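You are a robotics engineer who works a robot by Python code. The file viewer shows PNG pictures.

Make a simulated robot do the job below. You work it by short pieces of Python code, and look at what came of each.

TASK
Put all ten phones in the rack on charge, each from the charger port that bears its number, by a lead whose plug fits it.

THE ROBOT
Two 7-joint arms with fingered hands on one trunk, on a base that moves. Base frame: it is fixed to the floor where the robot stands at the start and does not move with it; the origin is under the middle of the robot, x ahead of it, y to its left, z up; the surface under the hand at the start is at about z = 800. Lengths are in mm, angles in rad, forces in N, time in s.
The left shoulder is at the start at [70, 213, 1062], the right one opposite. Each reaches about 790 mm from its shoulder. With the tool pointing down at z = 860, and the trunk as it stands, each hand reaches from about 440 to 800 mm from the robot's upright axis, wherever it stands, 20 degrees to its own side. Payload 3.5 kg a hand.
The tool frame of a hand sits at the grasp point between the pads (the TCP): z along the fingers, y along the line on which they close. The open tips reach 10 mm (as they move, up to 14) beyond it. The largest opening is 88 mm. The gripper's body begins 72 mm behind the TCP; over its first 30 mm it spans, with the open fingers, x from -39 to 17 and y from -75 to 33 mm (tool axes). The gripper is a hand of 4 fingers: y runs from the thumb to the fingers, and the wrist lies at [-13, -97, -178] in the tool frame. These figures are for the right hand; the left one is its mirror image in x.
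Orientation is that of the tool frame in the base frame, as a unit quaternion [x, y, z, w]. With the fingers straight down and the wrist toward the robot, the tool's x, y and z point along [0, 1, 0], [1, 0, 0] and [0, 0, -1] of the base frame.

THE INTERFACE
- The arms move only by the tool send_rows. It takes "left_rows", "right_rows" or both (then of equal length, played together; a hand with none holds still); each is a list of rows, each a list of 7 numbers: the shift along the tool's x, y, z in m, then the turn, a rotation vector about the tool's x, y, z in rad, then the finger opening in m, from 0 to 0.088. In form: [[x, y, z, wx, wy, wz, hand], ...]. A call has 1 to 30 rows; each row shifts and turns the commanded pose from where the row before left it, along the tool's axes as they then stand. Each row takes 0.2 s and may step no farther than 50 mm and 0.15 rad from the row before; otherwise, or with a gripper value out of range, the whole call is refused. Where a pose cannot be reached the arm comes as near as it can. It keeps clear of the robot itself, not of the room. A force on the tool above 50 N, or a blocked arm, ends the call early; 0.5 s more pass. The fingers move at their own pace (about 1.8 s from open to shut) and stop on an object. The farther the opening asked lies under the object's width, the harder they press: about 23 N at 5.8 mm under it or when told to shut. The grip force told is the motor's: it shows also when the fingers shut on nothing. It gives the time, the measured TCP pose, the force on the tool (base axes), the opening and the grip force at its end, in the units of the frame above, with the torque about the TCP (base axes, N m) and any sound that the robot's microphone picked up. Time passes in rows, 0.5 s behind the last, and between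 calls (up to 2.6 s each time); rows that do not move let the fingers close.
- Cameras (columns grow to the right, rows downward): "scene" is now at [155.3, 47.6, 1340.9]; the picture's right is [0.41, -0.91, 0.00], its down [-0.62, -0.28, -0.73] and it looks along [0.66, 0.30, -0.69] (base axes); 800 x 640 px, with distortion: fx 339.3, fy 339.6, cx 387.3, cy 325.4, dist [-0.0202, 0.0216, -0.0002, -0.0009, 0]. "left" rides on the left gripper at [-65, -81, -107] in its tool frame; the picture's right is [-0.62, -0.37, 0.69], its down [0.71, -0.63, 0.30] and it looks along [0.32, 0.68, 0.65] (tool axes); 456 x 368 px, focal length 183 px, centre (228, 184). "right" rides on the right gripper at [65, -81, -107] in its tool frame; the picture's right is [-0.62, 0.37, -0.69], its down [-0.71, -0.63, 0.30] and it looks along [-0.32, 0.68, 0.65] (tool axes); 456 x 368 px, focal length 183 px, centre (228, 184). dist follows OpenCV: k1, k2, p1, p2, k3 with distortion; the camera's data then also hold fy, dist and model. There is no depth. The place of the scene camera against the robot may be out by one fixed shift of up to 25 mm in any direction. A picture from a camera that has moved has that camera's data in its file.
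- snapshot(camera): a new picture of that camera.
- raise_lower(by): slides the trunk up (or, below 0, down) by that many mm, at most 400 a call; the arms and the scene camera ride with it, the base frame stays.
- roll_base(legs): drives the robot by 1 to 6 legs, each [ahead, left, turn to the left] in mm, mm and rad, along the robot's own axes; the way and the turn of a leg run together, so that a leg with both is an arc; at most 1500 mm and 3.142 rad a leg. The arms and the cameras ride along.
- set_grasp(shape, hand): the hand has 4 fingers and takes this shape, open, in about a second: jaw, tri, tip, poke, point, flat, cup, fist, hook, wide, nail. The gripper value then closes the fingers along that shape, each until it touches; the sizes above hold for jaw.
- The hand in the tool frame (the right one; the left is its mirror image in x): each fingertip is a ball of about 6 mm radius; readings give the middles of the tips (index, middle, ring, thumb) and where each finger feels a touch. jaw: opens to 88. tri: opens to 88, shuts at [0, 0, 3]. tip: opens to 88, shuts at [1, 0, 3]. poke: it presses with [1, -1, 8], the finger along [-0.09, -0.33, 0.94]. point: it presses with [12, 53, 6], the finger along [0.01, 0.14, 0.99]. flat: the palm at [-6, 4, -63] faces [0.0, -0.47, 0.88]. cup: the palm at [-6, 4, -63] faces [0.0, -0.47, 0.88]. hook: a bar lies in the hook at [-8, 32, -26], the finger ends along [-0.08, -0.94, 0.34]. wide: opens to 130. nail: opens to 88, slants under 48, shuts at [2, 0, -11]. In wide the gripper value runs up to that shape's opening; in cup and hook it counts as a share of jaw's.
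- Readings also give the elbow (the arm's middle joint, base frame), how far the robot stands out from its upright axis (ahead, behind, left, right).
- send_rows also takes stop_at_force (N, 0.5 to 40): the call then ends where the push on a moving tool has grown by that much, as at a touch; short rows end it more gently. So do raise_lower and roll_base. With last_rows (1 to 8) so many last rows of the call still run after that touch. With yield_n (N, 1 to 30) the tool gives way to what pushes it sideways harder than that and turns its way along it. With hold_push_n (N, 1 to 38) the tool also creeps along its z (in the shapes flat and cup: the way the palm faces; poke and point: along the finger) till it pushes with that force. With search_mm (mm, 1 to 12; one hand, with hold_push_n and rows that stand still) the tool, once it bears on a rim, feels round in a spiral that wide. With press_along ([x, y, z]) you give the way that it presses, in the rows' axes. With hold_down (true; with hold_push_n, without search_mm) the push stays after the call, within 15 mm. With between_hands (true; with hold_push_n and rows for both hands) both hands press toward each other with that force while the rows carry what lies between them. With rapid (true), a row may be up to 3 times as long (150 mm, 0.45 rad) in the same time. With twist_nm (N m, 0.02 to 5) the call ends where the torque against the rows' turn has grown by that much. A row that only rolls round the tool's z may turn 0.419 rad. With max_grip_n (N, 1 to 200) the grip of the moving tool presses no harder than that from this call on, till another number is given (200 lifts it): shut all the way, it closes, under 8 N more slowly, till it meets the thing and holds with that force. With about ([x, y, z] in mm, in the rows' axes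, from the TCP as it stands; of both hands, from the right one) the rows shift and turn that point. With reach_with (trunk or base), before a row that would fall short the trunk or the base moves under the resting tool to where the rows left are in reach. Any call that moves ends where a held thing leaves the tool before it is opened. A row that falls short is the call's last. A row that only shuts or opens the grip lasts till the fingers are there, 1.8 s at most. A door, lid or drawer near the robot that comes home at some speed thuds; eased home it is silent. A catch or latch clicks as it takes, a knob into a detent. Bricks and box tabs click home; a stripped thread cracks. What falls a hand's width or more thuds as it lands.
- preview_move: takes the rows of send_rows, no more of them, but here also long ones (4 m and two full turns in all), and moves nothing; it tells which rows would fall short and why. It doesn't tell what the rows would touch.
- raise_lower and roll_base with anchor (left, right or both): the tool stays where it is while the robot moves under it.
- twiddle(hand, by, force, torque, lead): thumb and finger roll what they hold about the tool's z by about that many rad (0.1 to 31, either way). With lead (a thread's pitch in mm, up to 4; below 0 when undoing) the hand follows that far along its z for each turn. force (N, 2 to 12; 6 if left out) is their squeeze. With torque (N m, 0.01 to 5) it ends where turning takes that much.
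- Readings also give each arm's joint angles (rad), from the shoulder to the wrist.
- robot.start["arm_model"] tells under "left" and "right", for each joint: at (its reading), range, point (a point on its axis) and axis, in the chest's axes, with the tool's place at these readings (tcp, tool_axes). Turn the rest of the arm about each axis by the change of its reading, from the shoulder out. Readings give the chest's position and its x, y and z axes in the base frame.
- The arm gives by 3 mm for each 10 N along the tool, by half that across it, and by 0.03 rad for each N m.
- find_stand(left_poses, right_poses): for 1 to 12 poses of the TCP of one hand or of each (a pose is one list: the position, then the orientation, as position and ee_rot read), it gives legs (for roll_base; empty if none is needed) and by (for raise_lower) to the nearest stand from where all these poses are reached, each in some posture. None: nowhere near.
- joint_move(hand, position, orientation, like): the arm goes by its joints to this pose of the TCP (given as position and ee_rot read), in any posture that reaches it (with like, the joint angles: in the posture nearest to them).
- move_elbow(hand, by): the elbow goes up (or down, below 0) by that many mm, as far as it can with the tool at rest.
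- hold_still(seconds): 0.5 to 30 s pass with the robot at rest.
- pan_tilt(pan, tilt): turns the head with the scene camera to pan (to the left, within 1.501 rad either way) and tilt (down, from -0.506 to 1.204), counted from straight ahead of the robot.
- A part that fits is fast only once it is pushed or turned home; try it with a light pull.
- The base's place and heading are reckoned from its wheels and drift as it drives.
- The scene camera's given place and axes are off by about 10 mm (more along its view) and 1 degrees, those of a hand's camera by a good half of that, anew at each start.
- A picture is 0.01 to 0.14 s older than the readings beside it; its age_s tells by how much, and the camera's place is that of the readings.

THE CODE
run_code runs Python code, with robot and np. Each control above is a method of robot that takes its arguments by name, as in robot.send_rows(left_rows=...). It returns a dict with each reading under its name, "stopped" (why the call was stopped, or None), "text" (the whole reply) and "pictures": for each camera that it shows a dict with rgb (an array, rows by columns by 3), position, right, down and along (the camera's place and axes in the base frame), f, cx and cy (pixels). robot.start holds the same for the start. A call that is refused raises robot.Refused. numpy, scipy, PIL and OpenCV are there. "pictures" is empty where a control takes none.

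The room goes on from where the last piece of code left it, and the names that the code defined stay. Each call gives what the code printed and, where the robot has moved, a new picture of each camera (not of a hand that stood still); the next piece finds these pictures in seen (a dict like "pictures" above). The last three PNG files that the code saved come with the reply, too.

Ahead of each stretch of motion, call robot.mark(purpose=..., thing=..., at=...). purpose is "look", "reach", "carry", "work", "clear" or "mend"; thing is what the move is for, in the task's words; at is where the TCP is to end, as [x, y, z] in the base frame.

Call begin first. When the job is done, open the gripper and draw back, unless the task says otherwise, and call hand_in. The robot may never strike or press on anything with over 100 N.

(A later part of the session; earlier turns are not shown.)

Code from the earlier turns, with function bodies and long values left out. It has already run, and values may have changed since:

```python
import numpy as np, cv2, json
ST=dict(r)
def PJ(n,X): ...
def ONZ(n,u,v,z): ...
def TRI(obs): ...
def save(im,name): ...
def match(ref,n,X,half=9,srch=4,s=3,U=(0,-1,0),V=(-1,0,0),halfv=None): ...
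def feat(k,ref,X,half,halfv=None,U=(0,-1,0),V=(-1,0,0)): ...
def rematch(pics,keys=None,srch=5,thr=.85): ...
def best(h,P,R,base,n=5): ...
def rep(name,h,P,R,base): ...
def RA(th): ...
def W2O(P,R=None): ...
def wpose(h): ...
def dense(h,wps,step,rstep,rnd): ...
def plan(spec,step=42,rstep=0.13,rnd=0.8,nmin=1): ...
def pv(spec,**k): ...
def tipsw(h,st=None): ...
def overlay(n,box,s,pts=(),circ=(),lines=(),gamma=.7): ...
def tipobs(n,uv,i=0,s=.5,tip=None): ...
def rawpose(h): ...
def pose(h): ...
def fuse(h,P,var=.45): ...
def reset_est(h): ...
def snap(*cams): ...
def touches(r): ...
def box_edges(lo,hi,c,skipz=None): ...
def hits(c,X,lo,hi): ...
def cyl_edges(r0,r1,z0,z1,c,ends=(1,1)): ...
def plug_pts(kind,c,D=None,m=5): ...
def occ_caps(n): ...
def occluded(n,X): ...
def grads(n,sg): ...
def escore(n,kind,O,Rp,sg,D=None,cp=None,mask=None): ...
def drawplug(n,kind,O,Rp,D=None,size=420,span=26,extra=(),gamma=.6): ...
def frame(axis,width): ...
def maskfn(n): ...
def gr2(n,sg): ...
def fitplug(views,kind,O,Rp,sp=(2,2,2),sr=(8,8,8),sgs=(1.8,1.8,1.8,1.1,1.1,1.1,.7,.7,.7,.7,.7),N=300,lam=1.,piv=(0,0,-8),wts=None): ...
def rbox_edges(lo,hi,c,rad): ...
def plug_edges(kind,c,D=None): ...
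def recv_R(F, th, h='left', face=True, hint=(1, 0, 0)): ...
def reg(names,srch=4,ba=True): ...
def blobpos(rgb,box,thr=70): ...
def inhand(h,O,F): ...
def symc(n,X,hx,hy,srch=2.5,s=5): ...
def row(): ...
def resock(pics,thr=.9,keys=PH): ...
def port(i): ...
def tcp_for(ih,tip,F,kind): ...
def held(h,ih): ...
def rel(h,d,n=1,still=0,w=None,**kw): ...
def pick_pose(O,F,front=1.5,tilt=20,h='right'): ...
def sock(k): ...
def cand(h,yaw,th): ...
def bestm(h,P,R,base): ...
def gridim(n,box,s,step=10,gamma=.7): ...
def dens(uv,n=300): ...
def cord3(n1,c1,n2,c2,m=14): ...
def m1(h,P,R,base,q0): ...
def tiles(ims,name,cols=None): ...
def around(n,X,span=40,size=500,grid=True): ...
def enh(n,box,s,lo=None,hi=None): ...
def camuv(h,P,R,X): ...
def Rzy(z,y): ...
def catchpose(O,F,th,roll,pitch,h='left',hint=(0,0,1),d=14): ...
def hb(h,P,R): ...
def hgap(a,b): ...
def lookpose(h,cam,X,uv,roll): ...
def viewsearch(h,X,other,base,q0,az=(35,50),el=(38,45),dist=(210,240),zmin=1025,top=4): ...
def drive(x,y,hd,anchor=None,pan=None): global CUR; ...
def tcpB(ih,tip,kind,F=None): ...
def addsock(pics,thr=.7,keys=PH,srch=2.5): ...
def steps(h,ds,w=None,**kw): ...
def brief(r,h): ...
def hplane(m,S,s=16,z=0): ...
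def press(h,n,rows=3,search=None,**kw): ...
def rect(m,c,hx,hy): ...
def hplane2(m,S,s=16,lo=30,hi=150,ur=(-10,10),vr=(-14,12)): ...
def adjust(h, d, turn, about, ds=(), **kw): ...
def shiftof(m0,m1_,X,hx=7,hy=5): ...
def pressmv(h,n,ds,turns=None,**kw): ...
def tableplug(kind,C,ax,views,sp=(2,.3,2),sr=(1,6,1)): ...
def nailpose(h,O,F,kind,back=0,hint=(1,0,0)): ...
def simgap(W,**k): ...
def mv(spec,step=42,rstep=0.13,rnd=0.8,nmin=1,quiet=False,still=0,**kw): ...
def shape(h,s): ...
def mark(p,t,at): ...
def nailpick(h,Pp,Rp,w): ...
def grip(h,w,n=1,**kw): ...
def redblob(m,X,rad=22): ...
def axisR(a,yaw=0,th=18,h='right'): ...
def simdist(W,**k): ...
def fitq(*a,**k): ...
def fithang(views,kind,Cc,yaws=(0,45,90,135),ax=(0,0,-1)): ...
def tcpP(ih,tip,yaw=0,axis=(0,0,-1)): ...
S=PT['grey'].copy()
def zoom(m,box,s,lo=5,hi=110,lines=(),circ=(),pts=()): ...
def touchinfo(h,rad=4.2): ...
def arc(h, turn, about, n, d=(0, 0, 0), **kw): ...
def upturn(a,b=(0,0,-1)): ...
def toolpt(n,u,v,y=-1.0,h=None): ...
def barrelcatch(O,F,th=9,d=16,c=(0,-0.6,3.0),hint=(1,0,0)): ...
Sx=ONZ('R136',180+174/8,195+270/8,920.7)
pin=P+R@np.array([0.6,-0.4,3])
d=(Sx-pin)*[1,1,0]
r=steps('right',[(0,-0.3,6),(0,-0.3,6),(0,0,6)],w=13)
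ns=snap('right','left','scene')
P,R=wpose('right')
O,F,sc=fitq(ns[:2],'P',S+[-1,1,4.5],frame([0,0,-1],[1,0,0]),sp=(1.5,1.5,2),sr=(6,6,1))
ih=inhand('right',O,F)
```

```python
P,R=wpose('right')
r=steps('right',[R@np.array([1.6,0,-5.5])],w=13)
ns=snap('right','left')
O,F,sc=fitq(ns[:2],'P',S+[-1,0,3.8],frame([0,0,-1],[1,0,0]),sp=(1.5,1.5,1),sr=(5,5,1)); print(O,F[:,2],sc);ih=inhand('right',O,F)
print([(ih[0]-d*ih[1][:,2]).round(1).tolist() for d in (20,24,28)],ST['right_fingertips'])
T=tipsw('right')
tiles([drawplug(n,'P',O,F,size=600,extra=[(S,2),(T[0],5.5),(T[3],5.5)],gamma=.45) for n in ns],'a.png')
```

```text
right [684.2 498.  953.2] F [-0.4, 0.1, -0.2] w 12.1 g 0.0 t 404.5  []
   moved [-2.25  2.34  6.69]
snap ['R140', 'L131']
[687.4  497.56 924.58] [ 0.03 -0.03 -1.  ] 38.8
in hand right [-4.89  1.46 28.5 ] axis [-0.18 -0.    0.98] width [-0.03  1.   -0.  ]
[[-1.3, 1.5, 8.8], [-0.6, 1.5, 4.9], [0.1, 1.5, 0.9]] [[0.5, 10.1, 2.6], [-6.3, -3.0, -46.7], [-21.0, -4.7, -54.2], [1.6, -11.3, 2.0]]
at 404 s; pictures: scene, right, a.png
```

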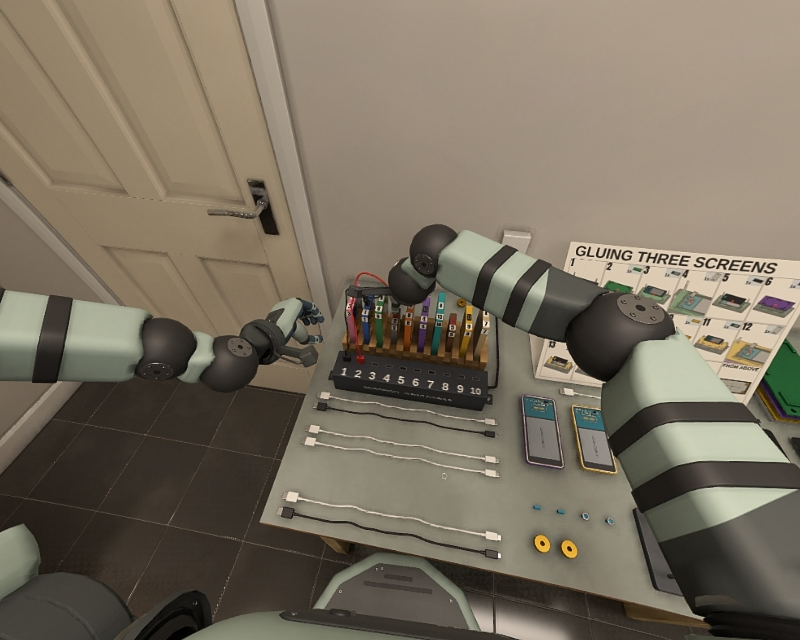

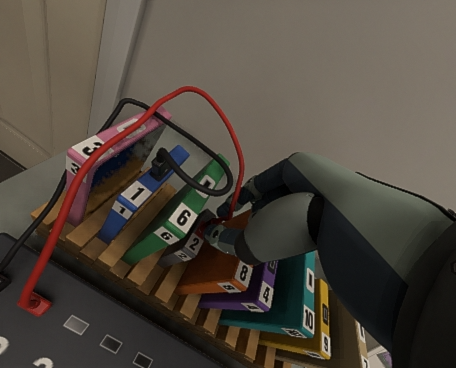

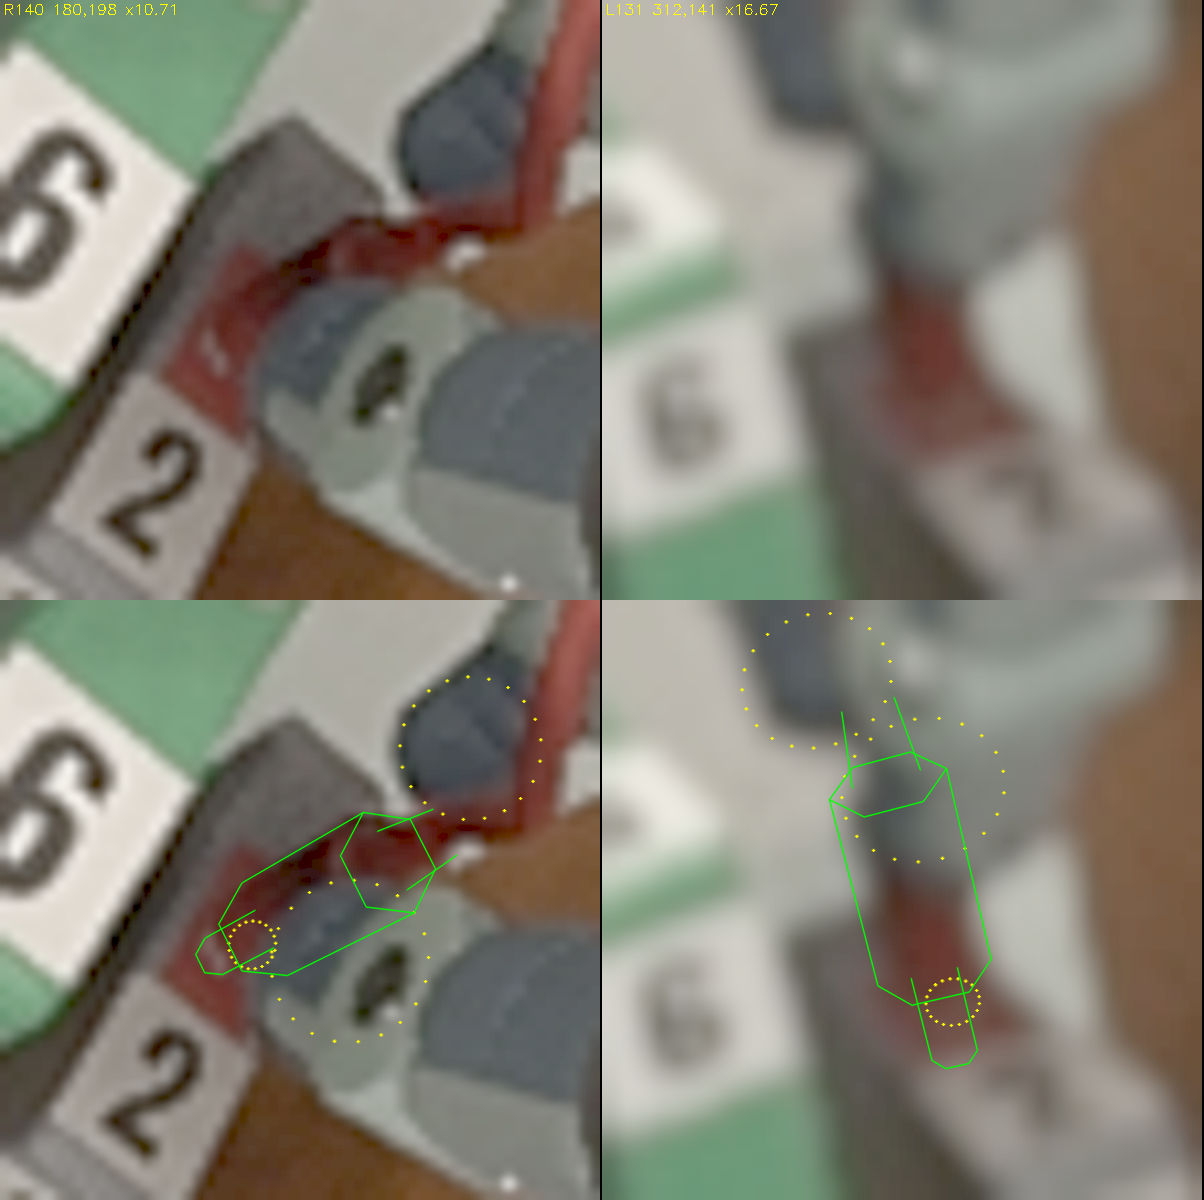

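```python
P,R=wpose('right')
r=steps('right',[R@np.array([-1.1,1.9,0.6]),(0,0,0)],w=13)
ns=snap('right','left')
O,F,sc=fitq(ns[:2],'P',O,F,sp=(1,1,1),sr=(4,4,1)); print(O,F[:,2],sc);ih=inhand('right',O,F)
print([(ih[0]-d*ih[1][:,2]).round(1).tolist() for d in (20,24,28)],ST['right_fingertips'])
T=tipsw('right');print(T[[0,3]].mean(0))
tiles([drawplug(n,'P',O,F,size=480,extra=[(S,2),(T[0],5.5),(T[3],5.5)],gamma=.45) for n in ns],'a.png')
```

```text
right [688.3 496.3 952.6] F [0.5, -0.5, 0.1] w 15.3 g 0.0 t 405.3  []
   moved [ 3.37 -1.94 -0.83]
snap ['R141', 'L132']
[687.7  497.64 924.57] [ 0.01 -0.04 -1.  ] 55.5
in hand right [-3.09 -1.15 27.77] axis [-0.19 -0.02  0.98] width [-0.03  1.    0.02]
[[0.6, -0.7, 8.1], [1.4, -0.6, 4.2], [2.1, -0.5, 0.3]] [[1.3, 12.1, 3.0], [-7.7, -3.2, -40.6], [-21.6, -6.2, -47.2], [0.2, -13.4, 2.7]]
[687.4  497.79 949.79]
at 405 s; pictures: scene, a.png
```

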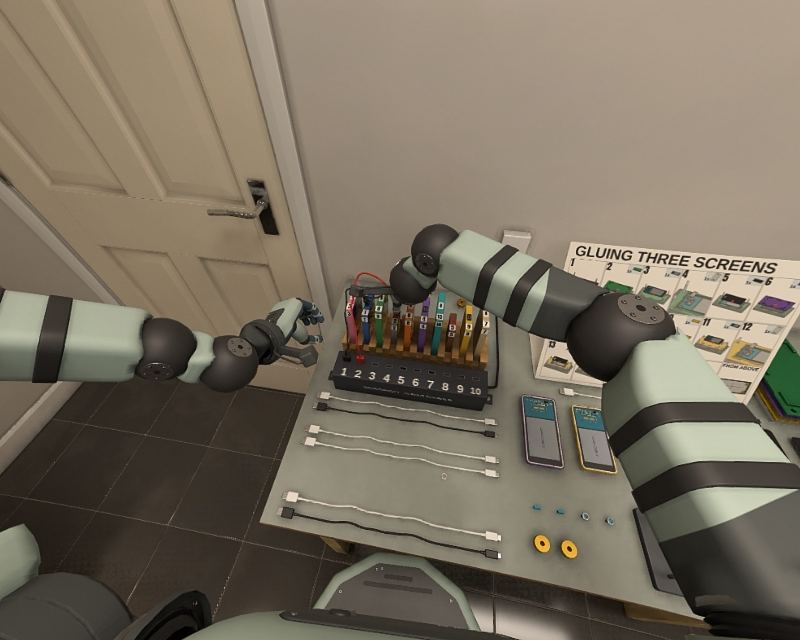

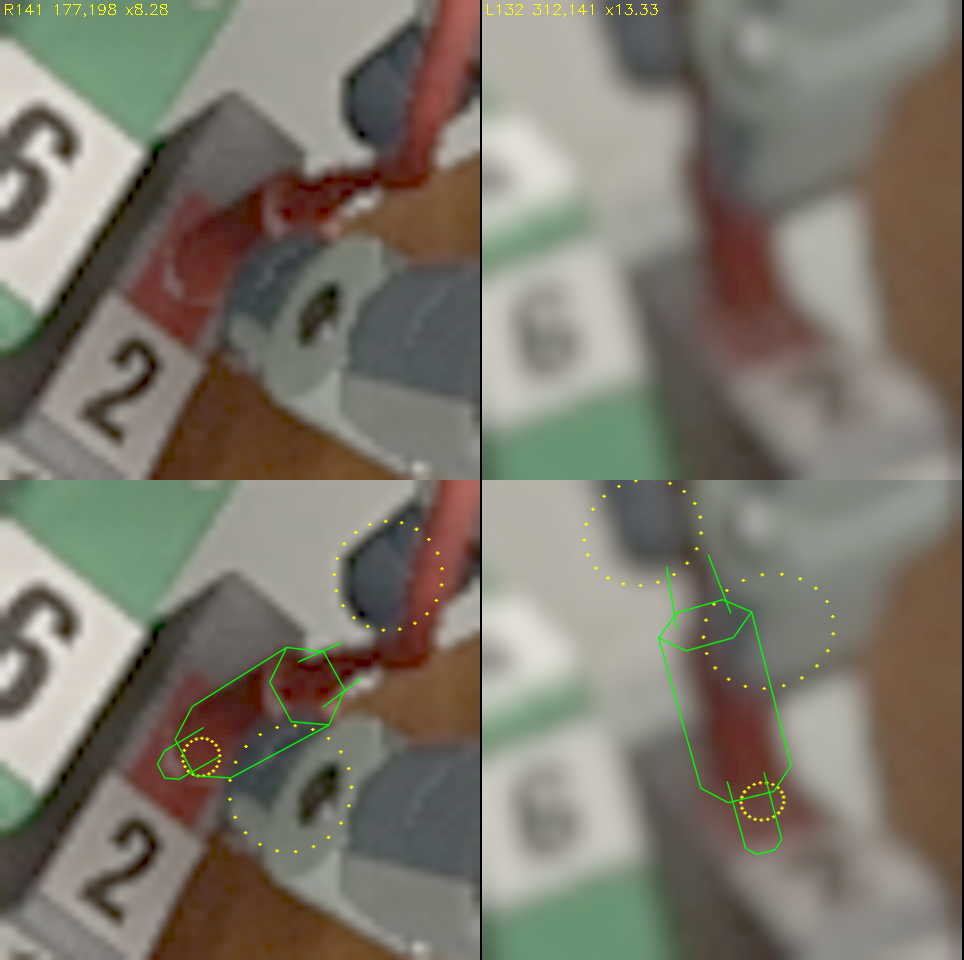

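```python
r=grip('right',0,2,max_grip_n=7)
ns=snap('right','left')
T=tipsw('right')
tiles([drawplug(n,'P',O,F,size=480,extra=[(S,2),(T[0],5.5),(T[3],5.5)],gamma=.45) for n in ns],'a.png')
```

```text
right [688.  496.7 952.5] F [-0.7, 0.0, 1.4] w 1.2 g 5.7 t 407.0  ['right_mean force: [-0.1, -0.16, 0.25]', 'right_touch: [[2.1, 2.7, 3.9], -, -, [2.1, -2.3, 2.7]]']
   tips [[0.9, 7.1, 1.9], [-7.4, -2.4, -45.2], [-21.4, -5.9, -50.5], [-0.1, -5.9, 1.8]]
snap ['R142', 'L133']
at 407 s; pictures: scene, right, a.png
```

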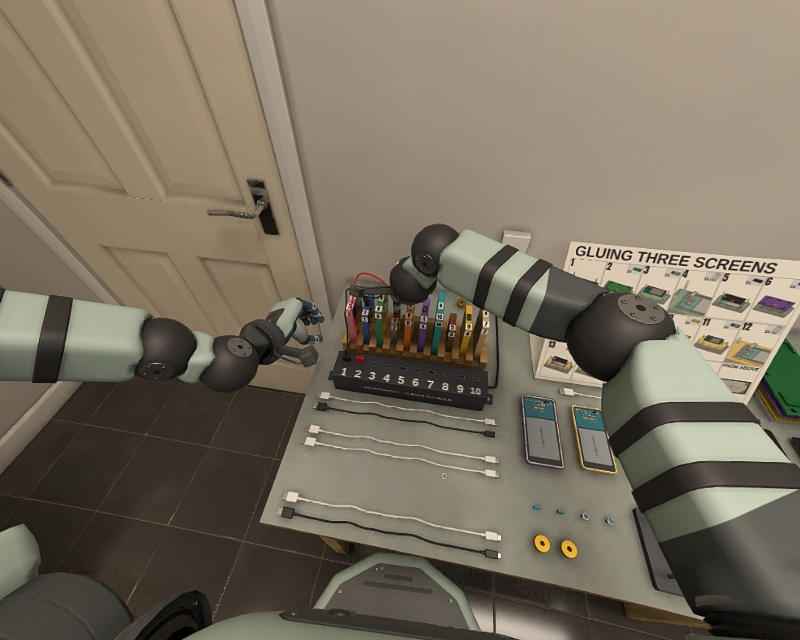

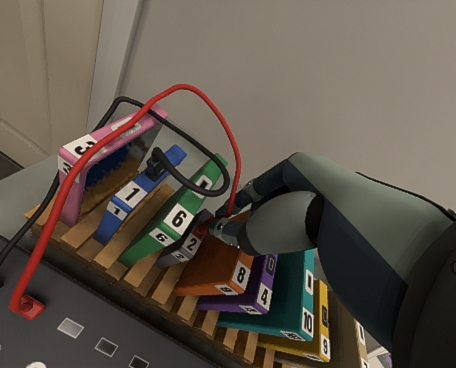

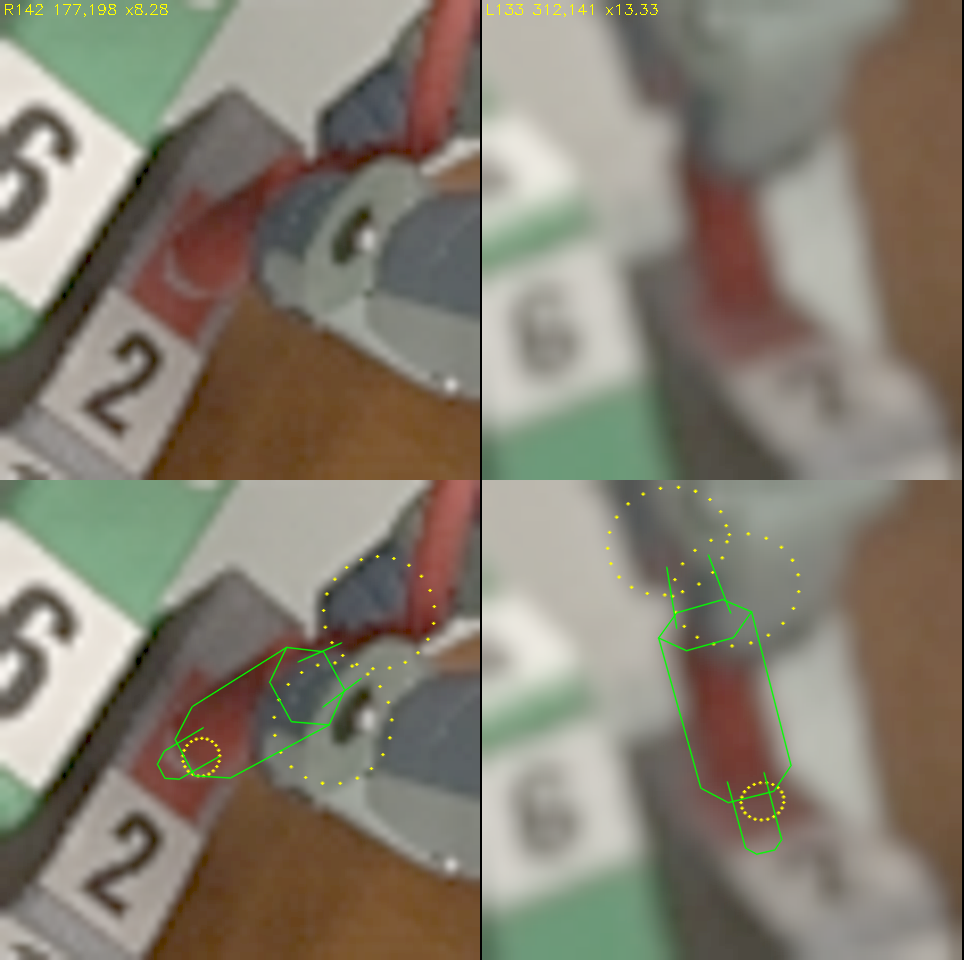

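```python
P,R=wpose('right')
r=grip('right',7,1)
r=steps('right',[R@np.array([1.0,0,0.3]),(0,0,0)],w=7)
r=grip('right',0,2,max_grip_n=7)
ns=snap('right','left')
T=tipsw('right');print(wpose('right')[0]-P)
tiles([drawplug(n,'P',O,F,size=480,extra=[(S,2),(T[0],5.5),(T[3],5.5)],gamma=.45) for n in ns],'a.png')
```

```text
right [688.  496.7 952.5] F [-0.2, 0.0, 0.2] w 8.3 g 0.1 t 408.1  ['right_mean force: [-0.05, -0.02, 0.05]']
   tips [[1.4, 9.3, 2.9], [-7.2, -2.8, -41.3], [-20.6, -6.3, -47.6], [-0.1, -9.4, 3.3]]
right [687.5 495.6 952.3] F [0.5, -0.3, 0.6] w 8.0 g 0.1 t 408.9  []
   moved [-0.48 -1.09 -0.21]
right [687.5 495.6 952.3] F [0.3, -0.1, 1.3] w 0.2 g 6.6 t 410.0  ['right_mean force: [-0.19, -0.19, 0.39]', 'right_touch: [[0.8, 2.8, 3.9], -, -, [1.1, -0.9, 4.1]]']
   tips [[1.0, 6.9, 4.0], [-6.8, -2.9, -42.6], [-21.3, -5.7, -50.2], [0.2, -5.8, 2.9]]
snap ['R143', 'L134']
[-0.11 -0.6  -0.28]
at 410 s; pictures: scene, a.png
```

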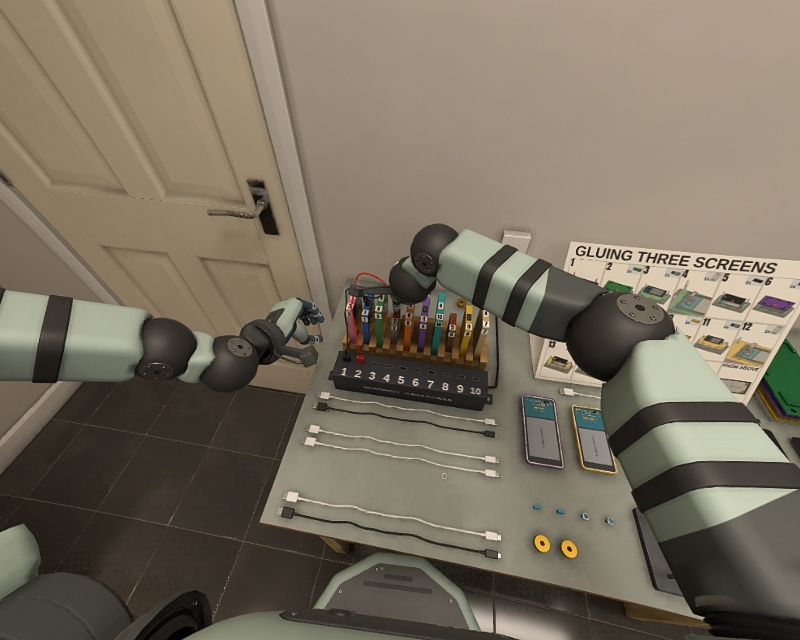

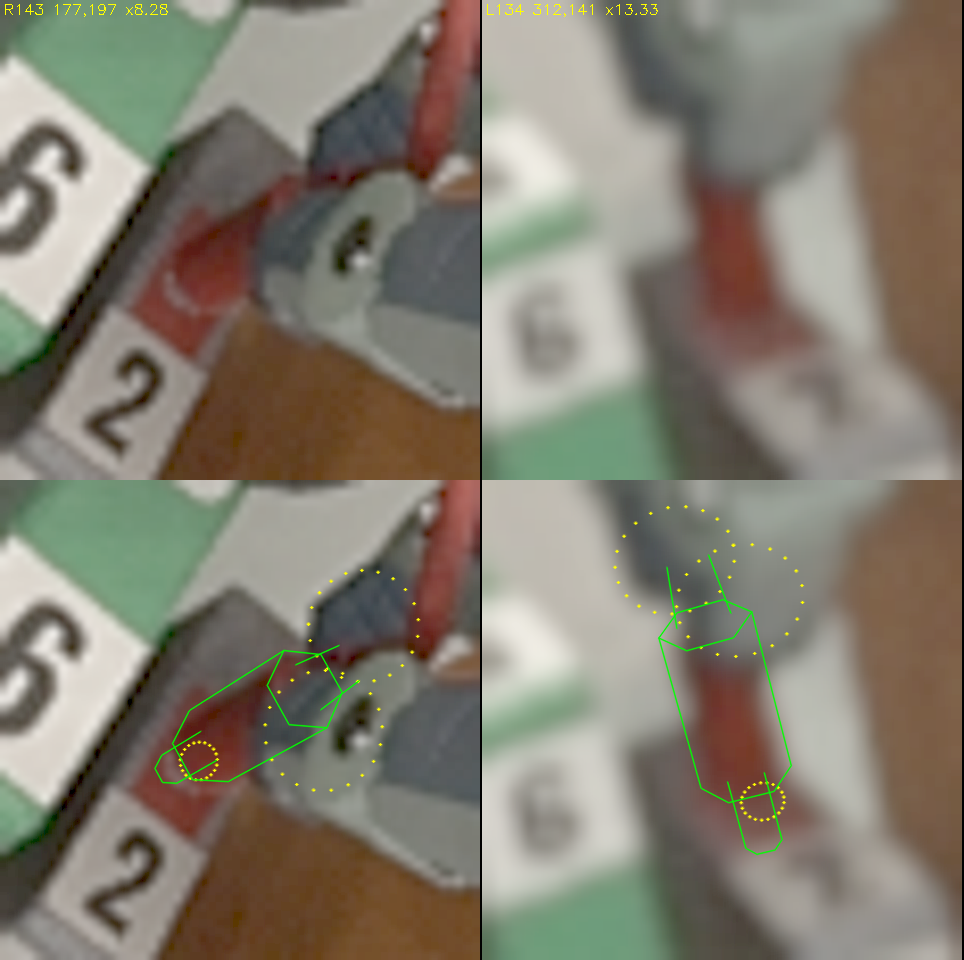

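```python
mark('work','red lead barrel plug into phone 2',[687.5,496,945])
r=pressmv('right',9,[(-0.3,0,0),(0,0,0),(0,0,0),(0,0,0),(0,0,0)],max_grip_n=8)
print(ST['right_fingertips'],[l for l in r['text'].split('\n') if 'right_wrist_torque' in l])
ns=snap('right','left')
T=tipsw('right')
tiles([drawplug(n,'P',O,F,size=480,extra=[(S,2),(T[0],5.5),(T[3],5.5)],gamma=.45) for n in ns],'a.png')
```

```text
right [687.6 496.3 951.3] F [-0.3, -0.7, 7.8] w 0.2 g 8.5 t 411.5  ['right_mean force: [0.14, -0.33, 7.21]', 'right_touch: [[2.1, 3.4, 4.1], -, -, [0.8, -2.5, 4.8]]']
   moved [-0.26  0.21 -0.94]
[[1.0, 6.9, 4.0], [-7.1, -1.5, -49.7], [-21.4, -3.8, -55.0], [-0.9, -5.9, 1.8]] ['right_wrist_torque: [0.02, -0.01, 0.0]']
snap ['R144', 'L135']
at 411 s; pictures: scene, a.png
```

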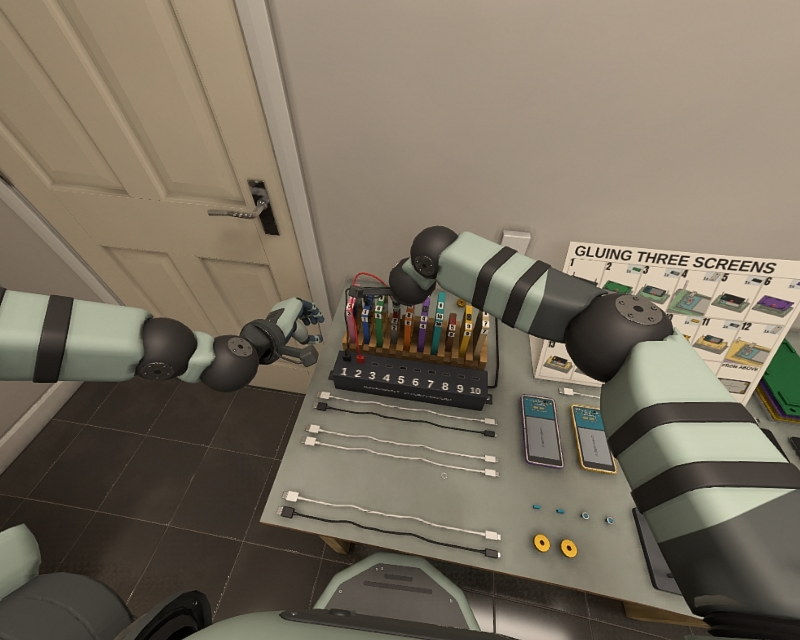

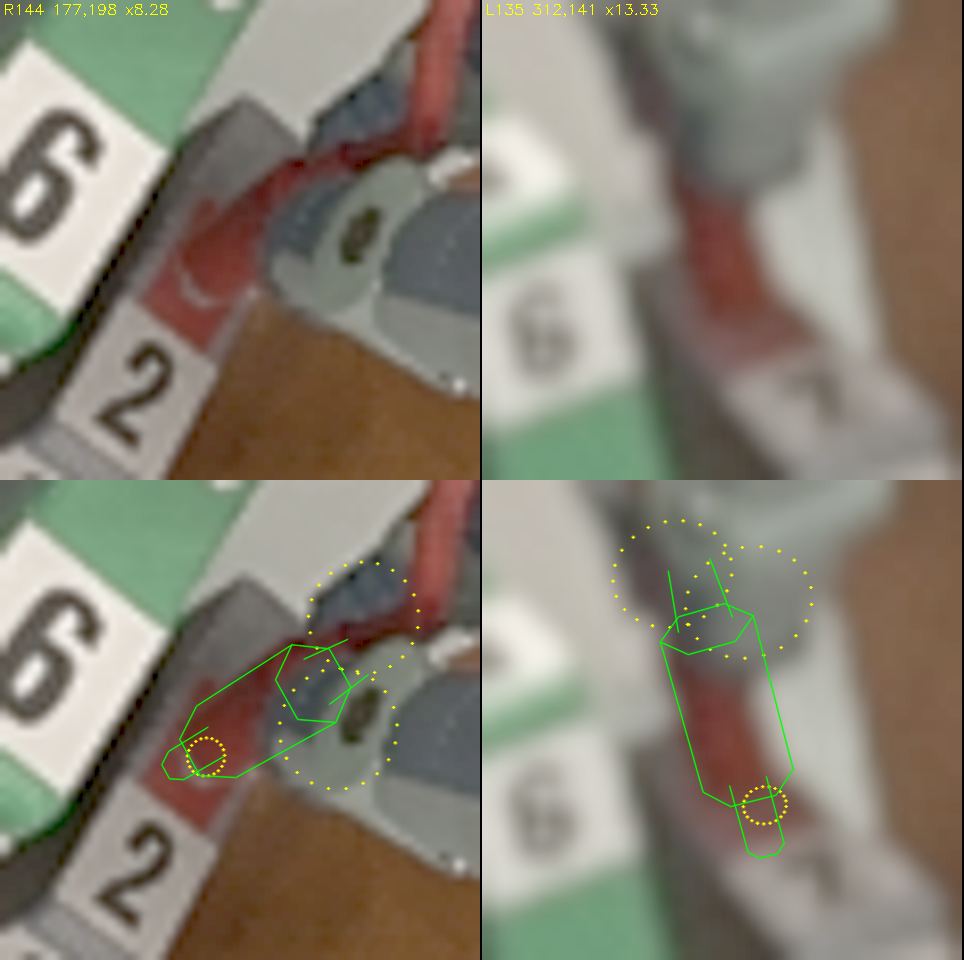

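```python
r=pressmv('right',15.5,[(-0.3,0.4,0),(-0.3,0,0),(0,0,0),(0,0,0),(0,0,0)])
print(ST['right_fingertips'],[l for l in r['text'].split('\n') if 'right_wrist_torque' in l])
ns=snap('right','left')
T=tipsw('right')
tiles([drawplug(n,'P',O,F,size=480,extra=[(S,2),(T[0],5.5),(T[3],5.5)],gamma=.45) for n in ns],'a.png')
```

```text
right [688.3 493.8 940.7] F [1.5, -1.9, 1.9] w 0.2 g 7.9 t 413.0  ['right_mean force: [1.55, -1.68, 4.98]']
   moved [  0.    -2.72 -10.3 ]
[[0.7, 3.2, 3.1], [-8.0, -1.5, -48.0], [-21.1, -4.0, -54.5], [-2.9, 0.2, 0.8]] ['right_wrist_torque: [0.03, -0.02, 0.02]']
snap ['R145', 'L136']
at 413 s; pictures: scene, right, a.png
```

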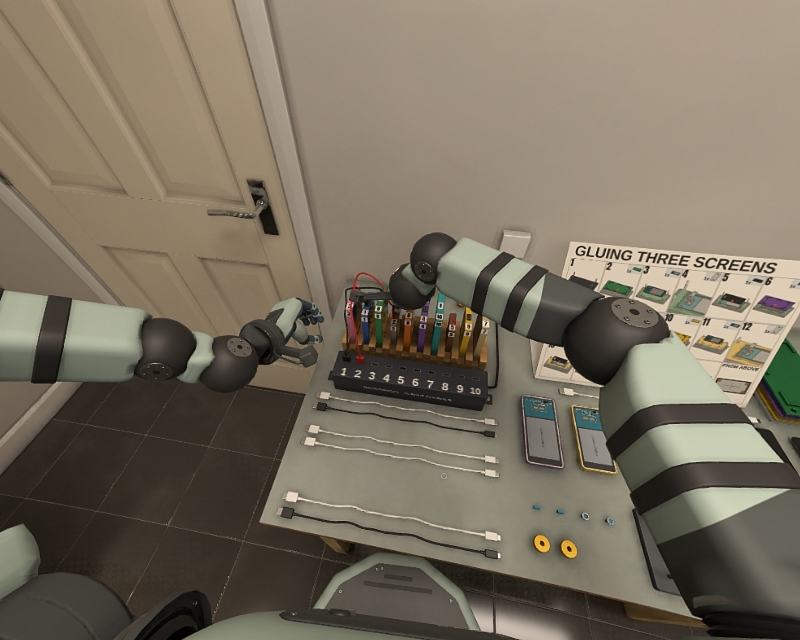

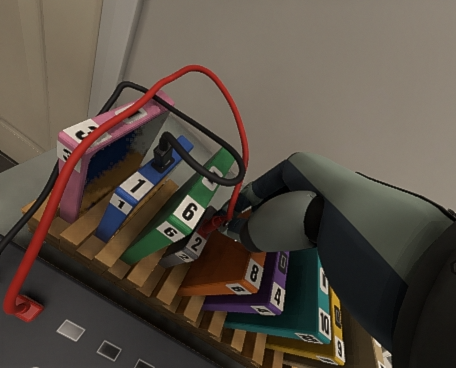

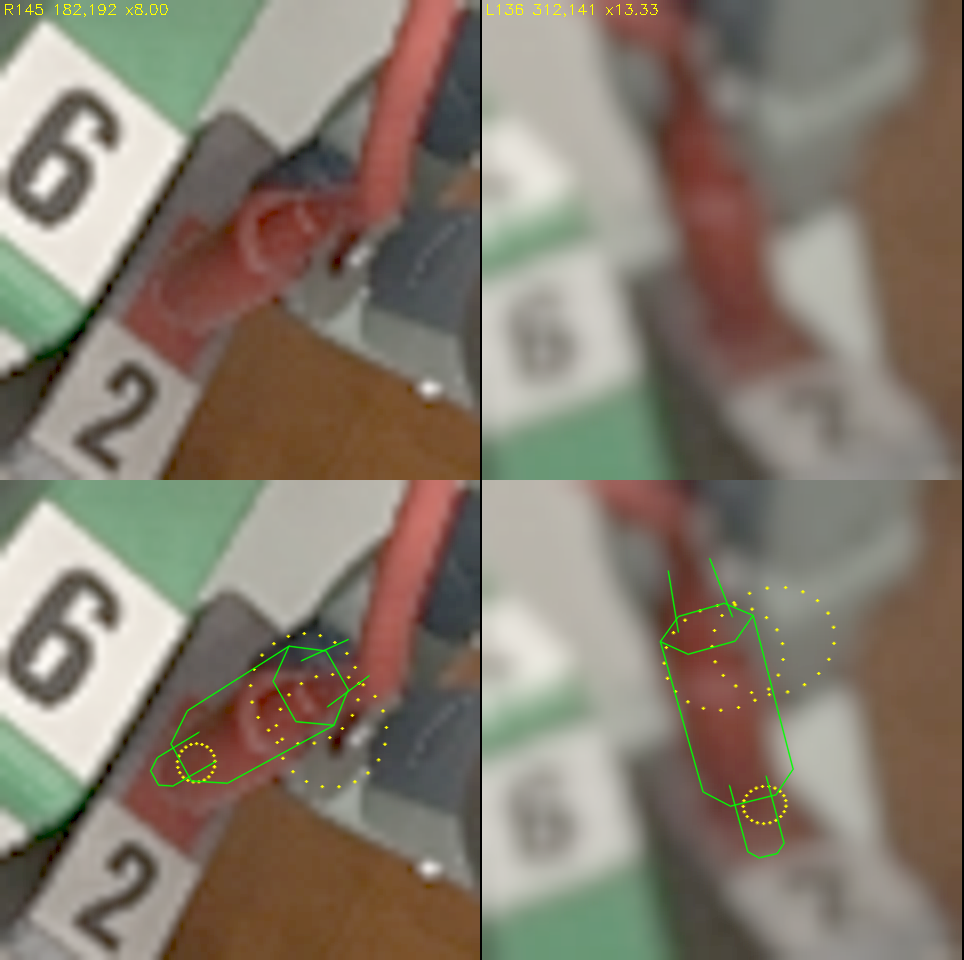

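```python
print([l for l in r['text'].split('\n') if not l.startswith(('left','right'))])
ns=snap('right','left','scene')
res=[]
for z0,a in [(0.3,[0,0,-1]),(3.8,[0.15,-0.05,-1]),(2,[0.1,0,-1])]:
    O,F,sc=fitq(ns[:2],'P',S+[-0.5,0.7,z0],frame(a,[1,0,0]),sp=(1.5,1.5,1.5),sr=(6,6,1)); print(O,F[:,2],sc);res.append((sc,O,F))
sc,O,F=max(res,key=lambda x:x[0])
tiles([drawplug(n,'P',O,F,size=600,extra=[(S,2)],gamma=.5) for n in ns],'a.png')
```

```text
['t: 413.0', 'trunk travel left (down, up): [-772.0, 68.0]', 'robot x, y, heading: [79.7, 388.0, 0.103]', 'stands out: [650.0, 265.0, 514.0, 269.0]', 'chest position: [81.7, 389.4, 1209.1]', 'chest axes: [[0.9951, 0.0989, -0.0035], [-0.0989, 0.9951, -0.0008], [0.0034, 0.0011, 1.0]]', 'head pan, tilt: [0.101, 0.899]']
snap ['R146', 'L137', 'S98']
[687.48 501.58 920.27] [-0.13  0.06 -0.99] 49.8
[686.63 497.76 924.4 ] [ 0.17 -0.14 -0.98] 45.3
[686.88 501.8  921.43] [-0.1   0.04 -0.99] 48.1
at 413 s; pictures: a.png
```

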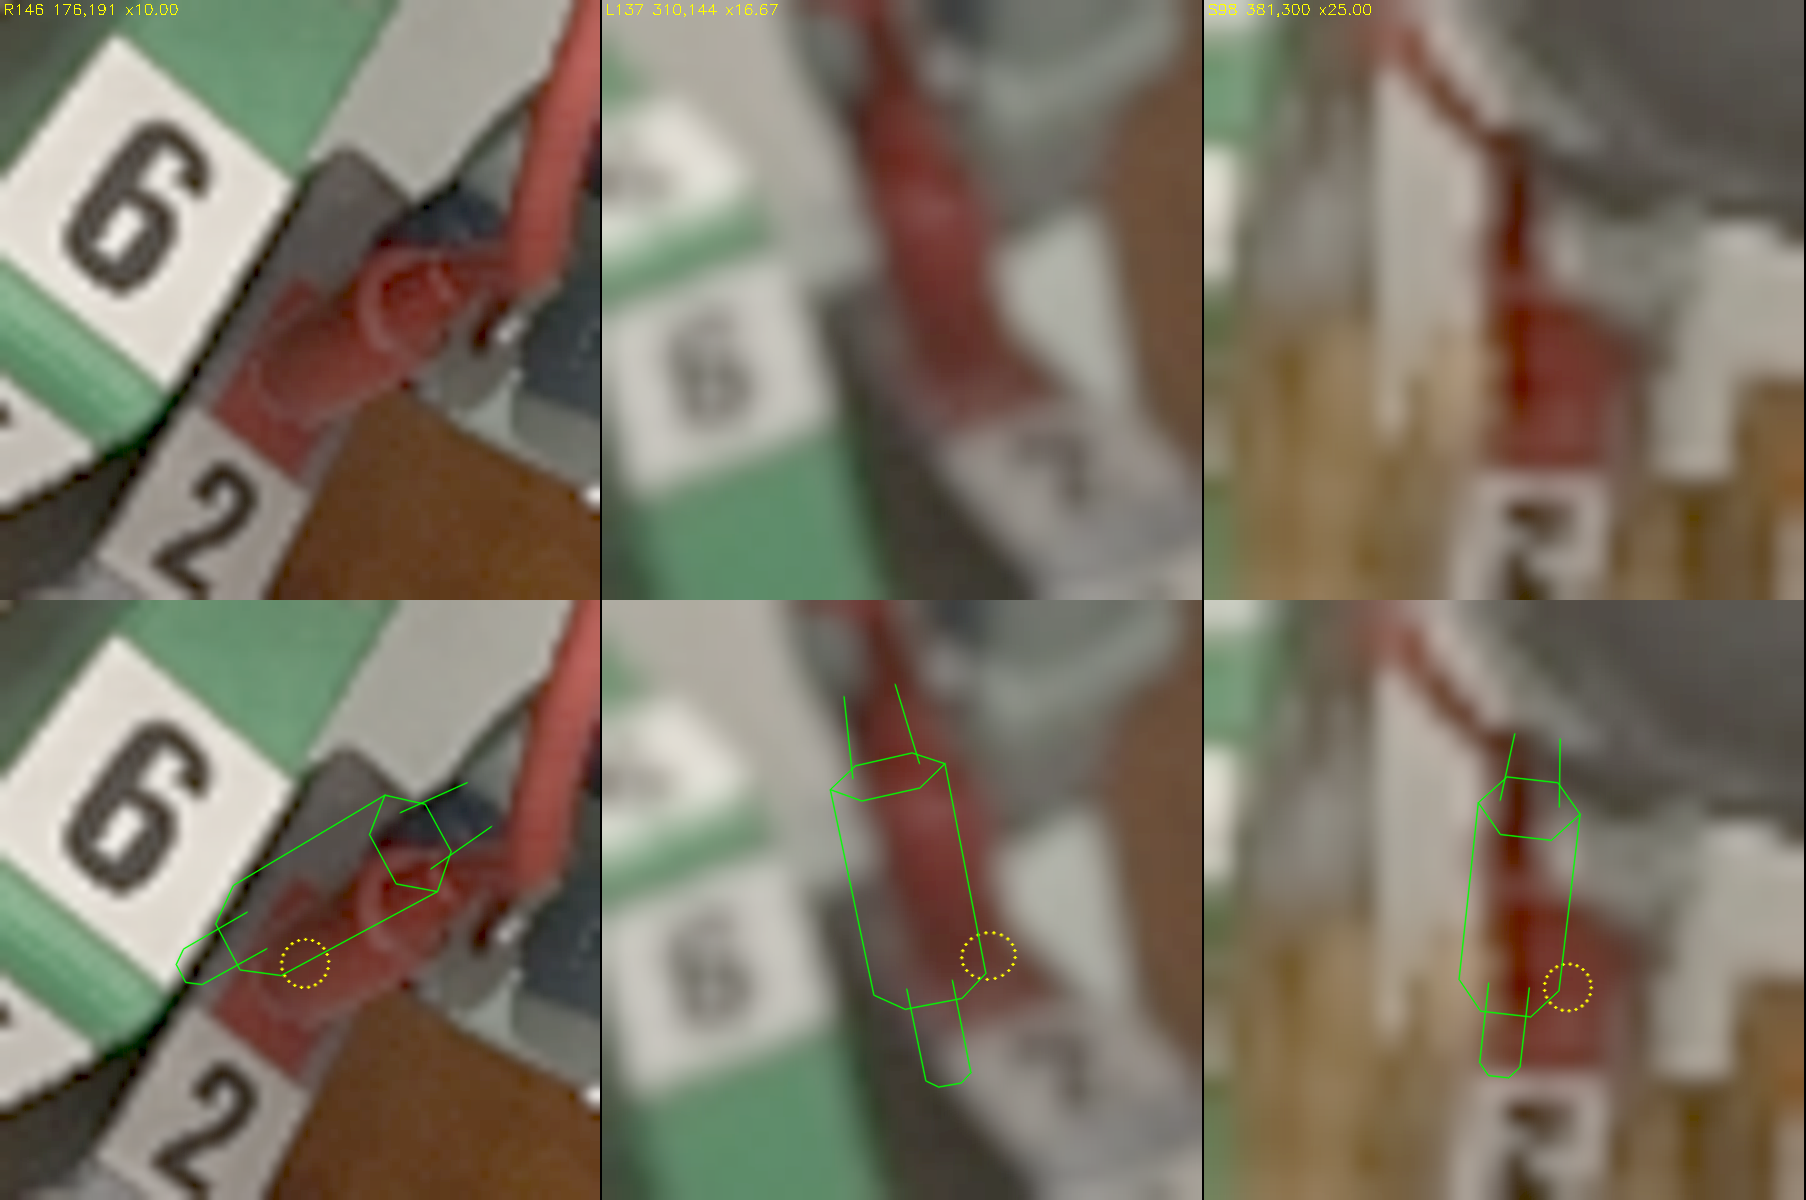

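```python
top=TRI({'R146':(216.8,221.0),'L137':(329.4,155.7)});print(top, TRI({'R146':(216.8,221.0),'L137':(329.4,155.7),'S98':(395.3,312.8)}))
print('sock',ONZ('R146',205.5,228.5,920.7),'front at 924.5',ONZ('R146',206,228,924.5))
for z in (940.7,944.5): print(z,ONZ('R146',216.8,221,z),ONZ('L137',329.4,155.7,z),ONZ('S98',395.3,312.8,z))
print('before',[ONZ('R141',177+303/8.28,198+205/8.28,z) for z in (944.5,)])
print(tipsw('right').round(1))
```

```text
[686.06 498.66 939.74] [686.01 497.52 937.06]
sock [686.3  496.72 920.7 ] front at 924.5 [684.63 497.83 924.5 ]
940.7 [685.44 498.57 940.7 ] [684.44 499.55 940.7 ] [677.8  495.39 940.7 ]
944.5 [682.73 500.01 944.5 ] [678.72 501.22 944.5 ] [674.5  494.81 944.5 ]
before [array([687.24, 498.86, 944.5 ])]
[[692.  496.1 937.5]
 [686.1 480.  986.6]
 [683.8 466.  991.1]
 [689.1 492.2 939.1]]
at 413 s; pictures: none, as the robot has not moved
```

```python
P,R=wpose('right')
mark('clear','red lead barrel plug',P+[0,-6,12])
r=steps('right',[(0,-3,3),(-1,-3,6),(0,0,5)],w=0)
r=grip('right',16,1)
ns=snap('right','left','scene')
tiles([around(n,S+[0,0,10],24,640) for n in ns],'a.png')
```

```text
right [687.6 492.1 952.8] F [0.6, -0.2, 0.4] w 0.2 g 7.6 t 414.1  []
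   moved [-1.17 -2.85 12.45]
right [687.6 492.1 952.8] F [-0.2, -1.5, -0.1] w 15.1 g 0.1 t 415.1  ['right_mean force: [0.21, 0.18, 0.03]']
   tips [[-0.2, 13.9, 2.4], [-6.6, -2.9, -39.2], [-21.1, -5.7, -46.7], [0.5, -14.1, 3.2]]
snap ['R147', 'L138', 'S99']
at 415 s; pictures: scene, right, a.png
```

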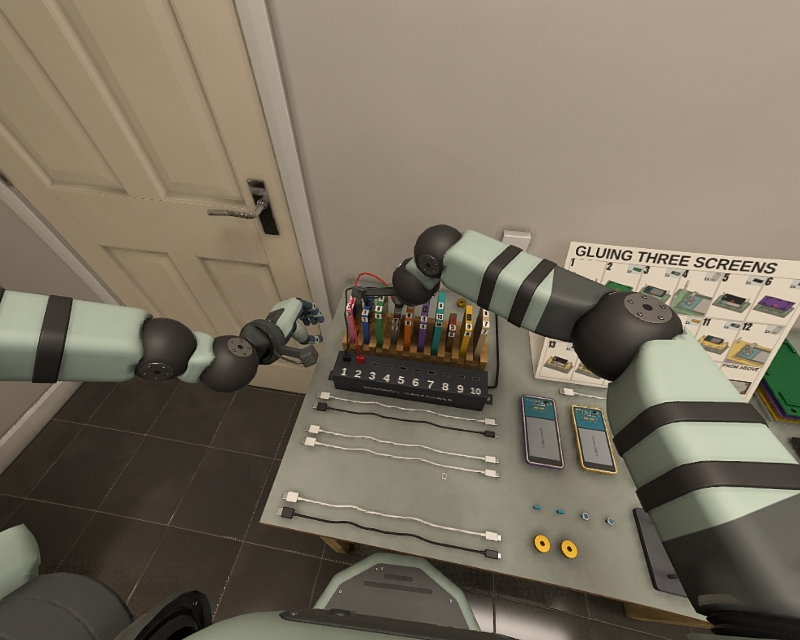

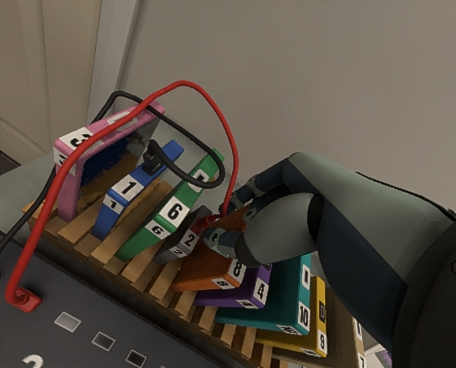

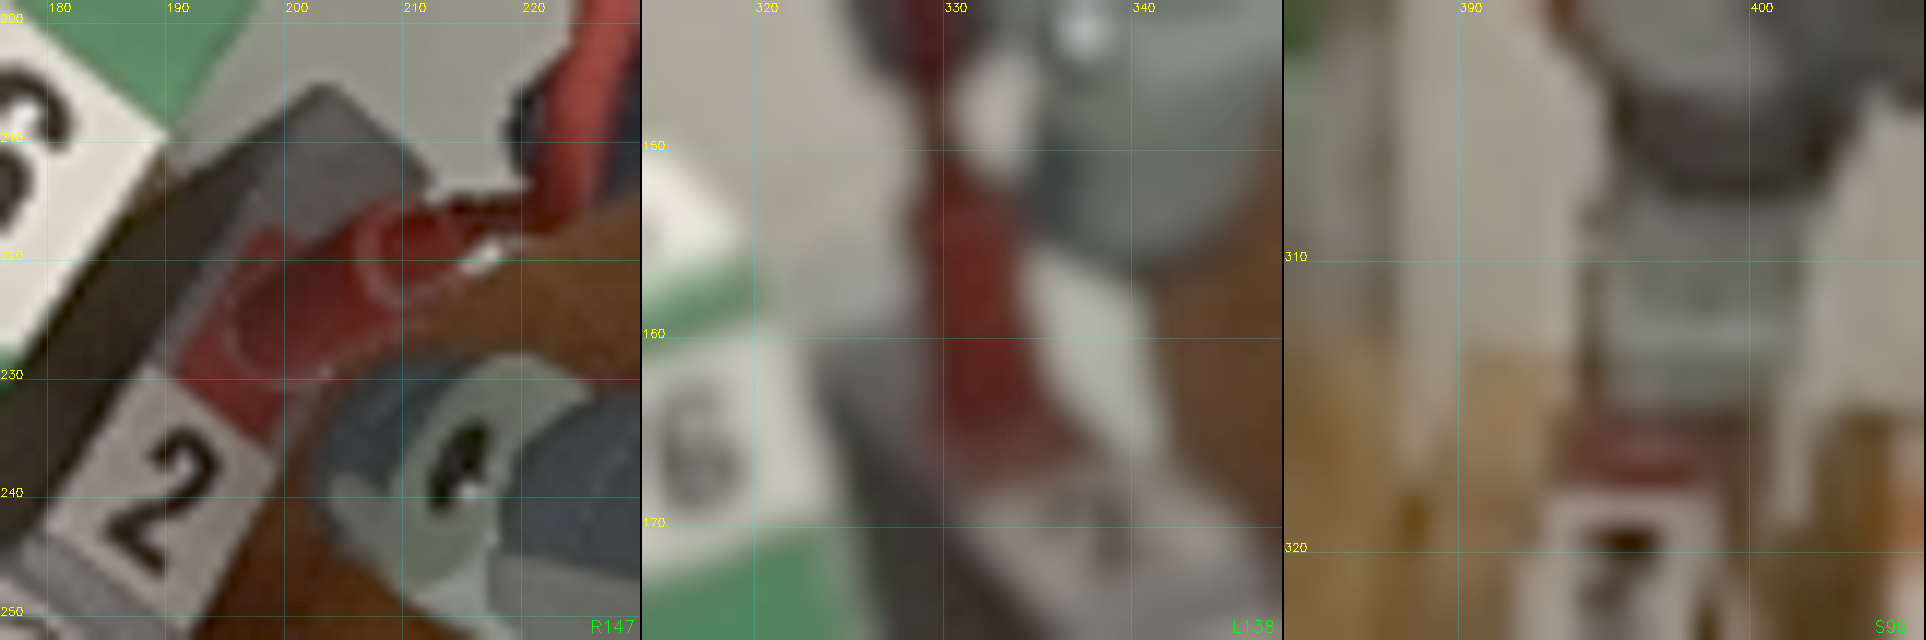

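```python
def ringim(n,Sx,gaps,box,s):
    ims=[]
    for g in gaps:
        L=[]
        for z,rad in ((g,4.3),(g+20,4.3)):
            pts=[Sx+[rad*np.cos(a),rad*np.sin(a),z] for a in np.linspace(0,2*np.pi,25)];L+=list(zip(pts[:-1:2],pts[1::2]))
        ims.append(overlay(n,box,s,lines=L,gamma=.45))
    return ims
Sx=ONZ('R147',198.8,226.2,920.7);print(Sx,PJ('R147',Sx+[0,0,20]),PJ('R147',Sx+[0,0,23.8]))
Sy=ONZ('R141',177+190/8.28,198+268/8.28,920.7);print(Sy)
tiles([overlay('R147',(186,208,222,240),16,gamma=.45)]+ringim('R147',Sx,(0,3.8),(186,208,222,240),16)+[overlay('R141',(188,212,224,244),16,gamma=.45)]+ringim('R141',Sy,(0,3.8),(188,212,224,244),16),'a.png',cols=3)
```

```text
[690.25 496.53 920.7 ] [210.68 219.66] [213.18 218.29]
[687.75 498.09 920.7 ]
at 415 s; pictures: a.png
```

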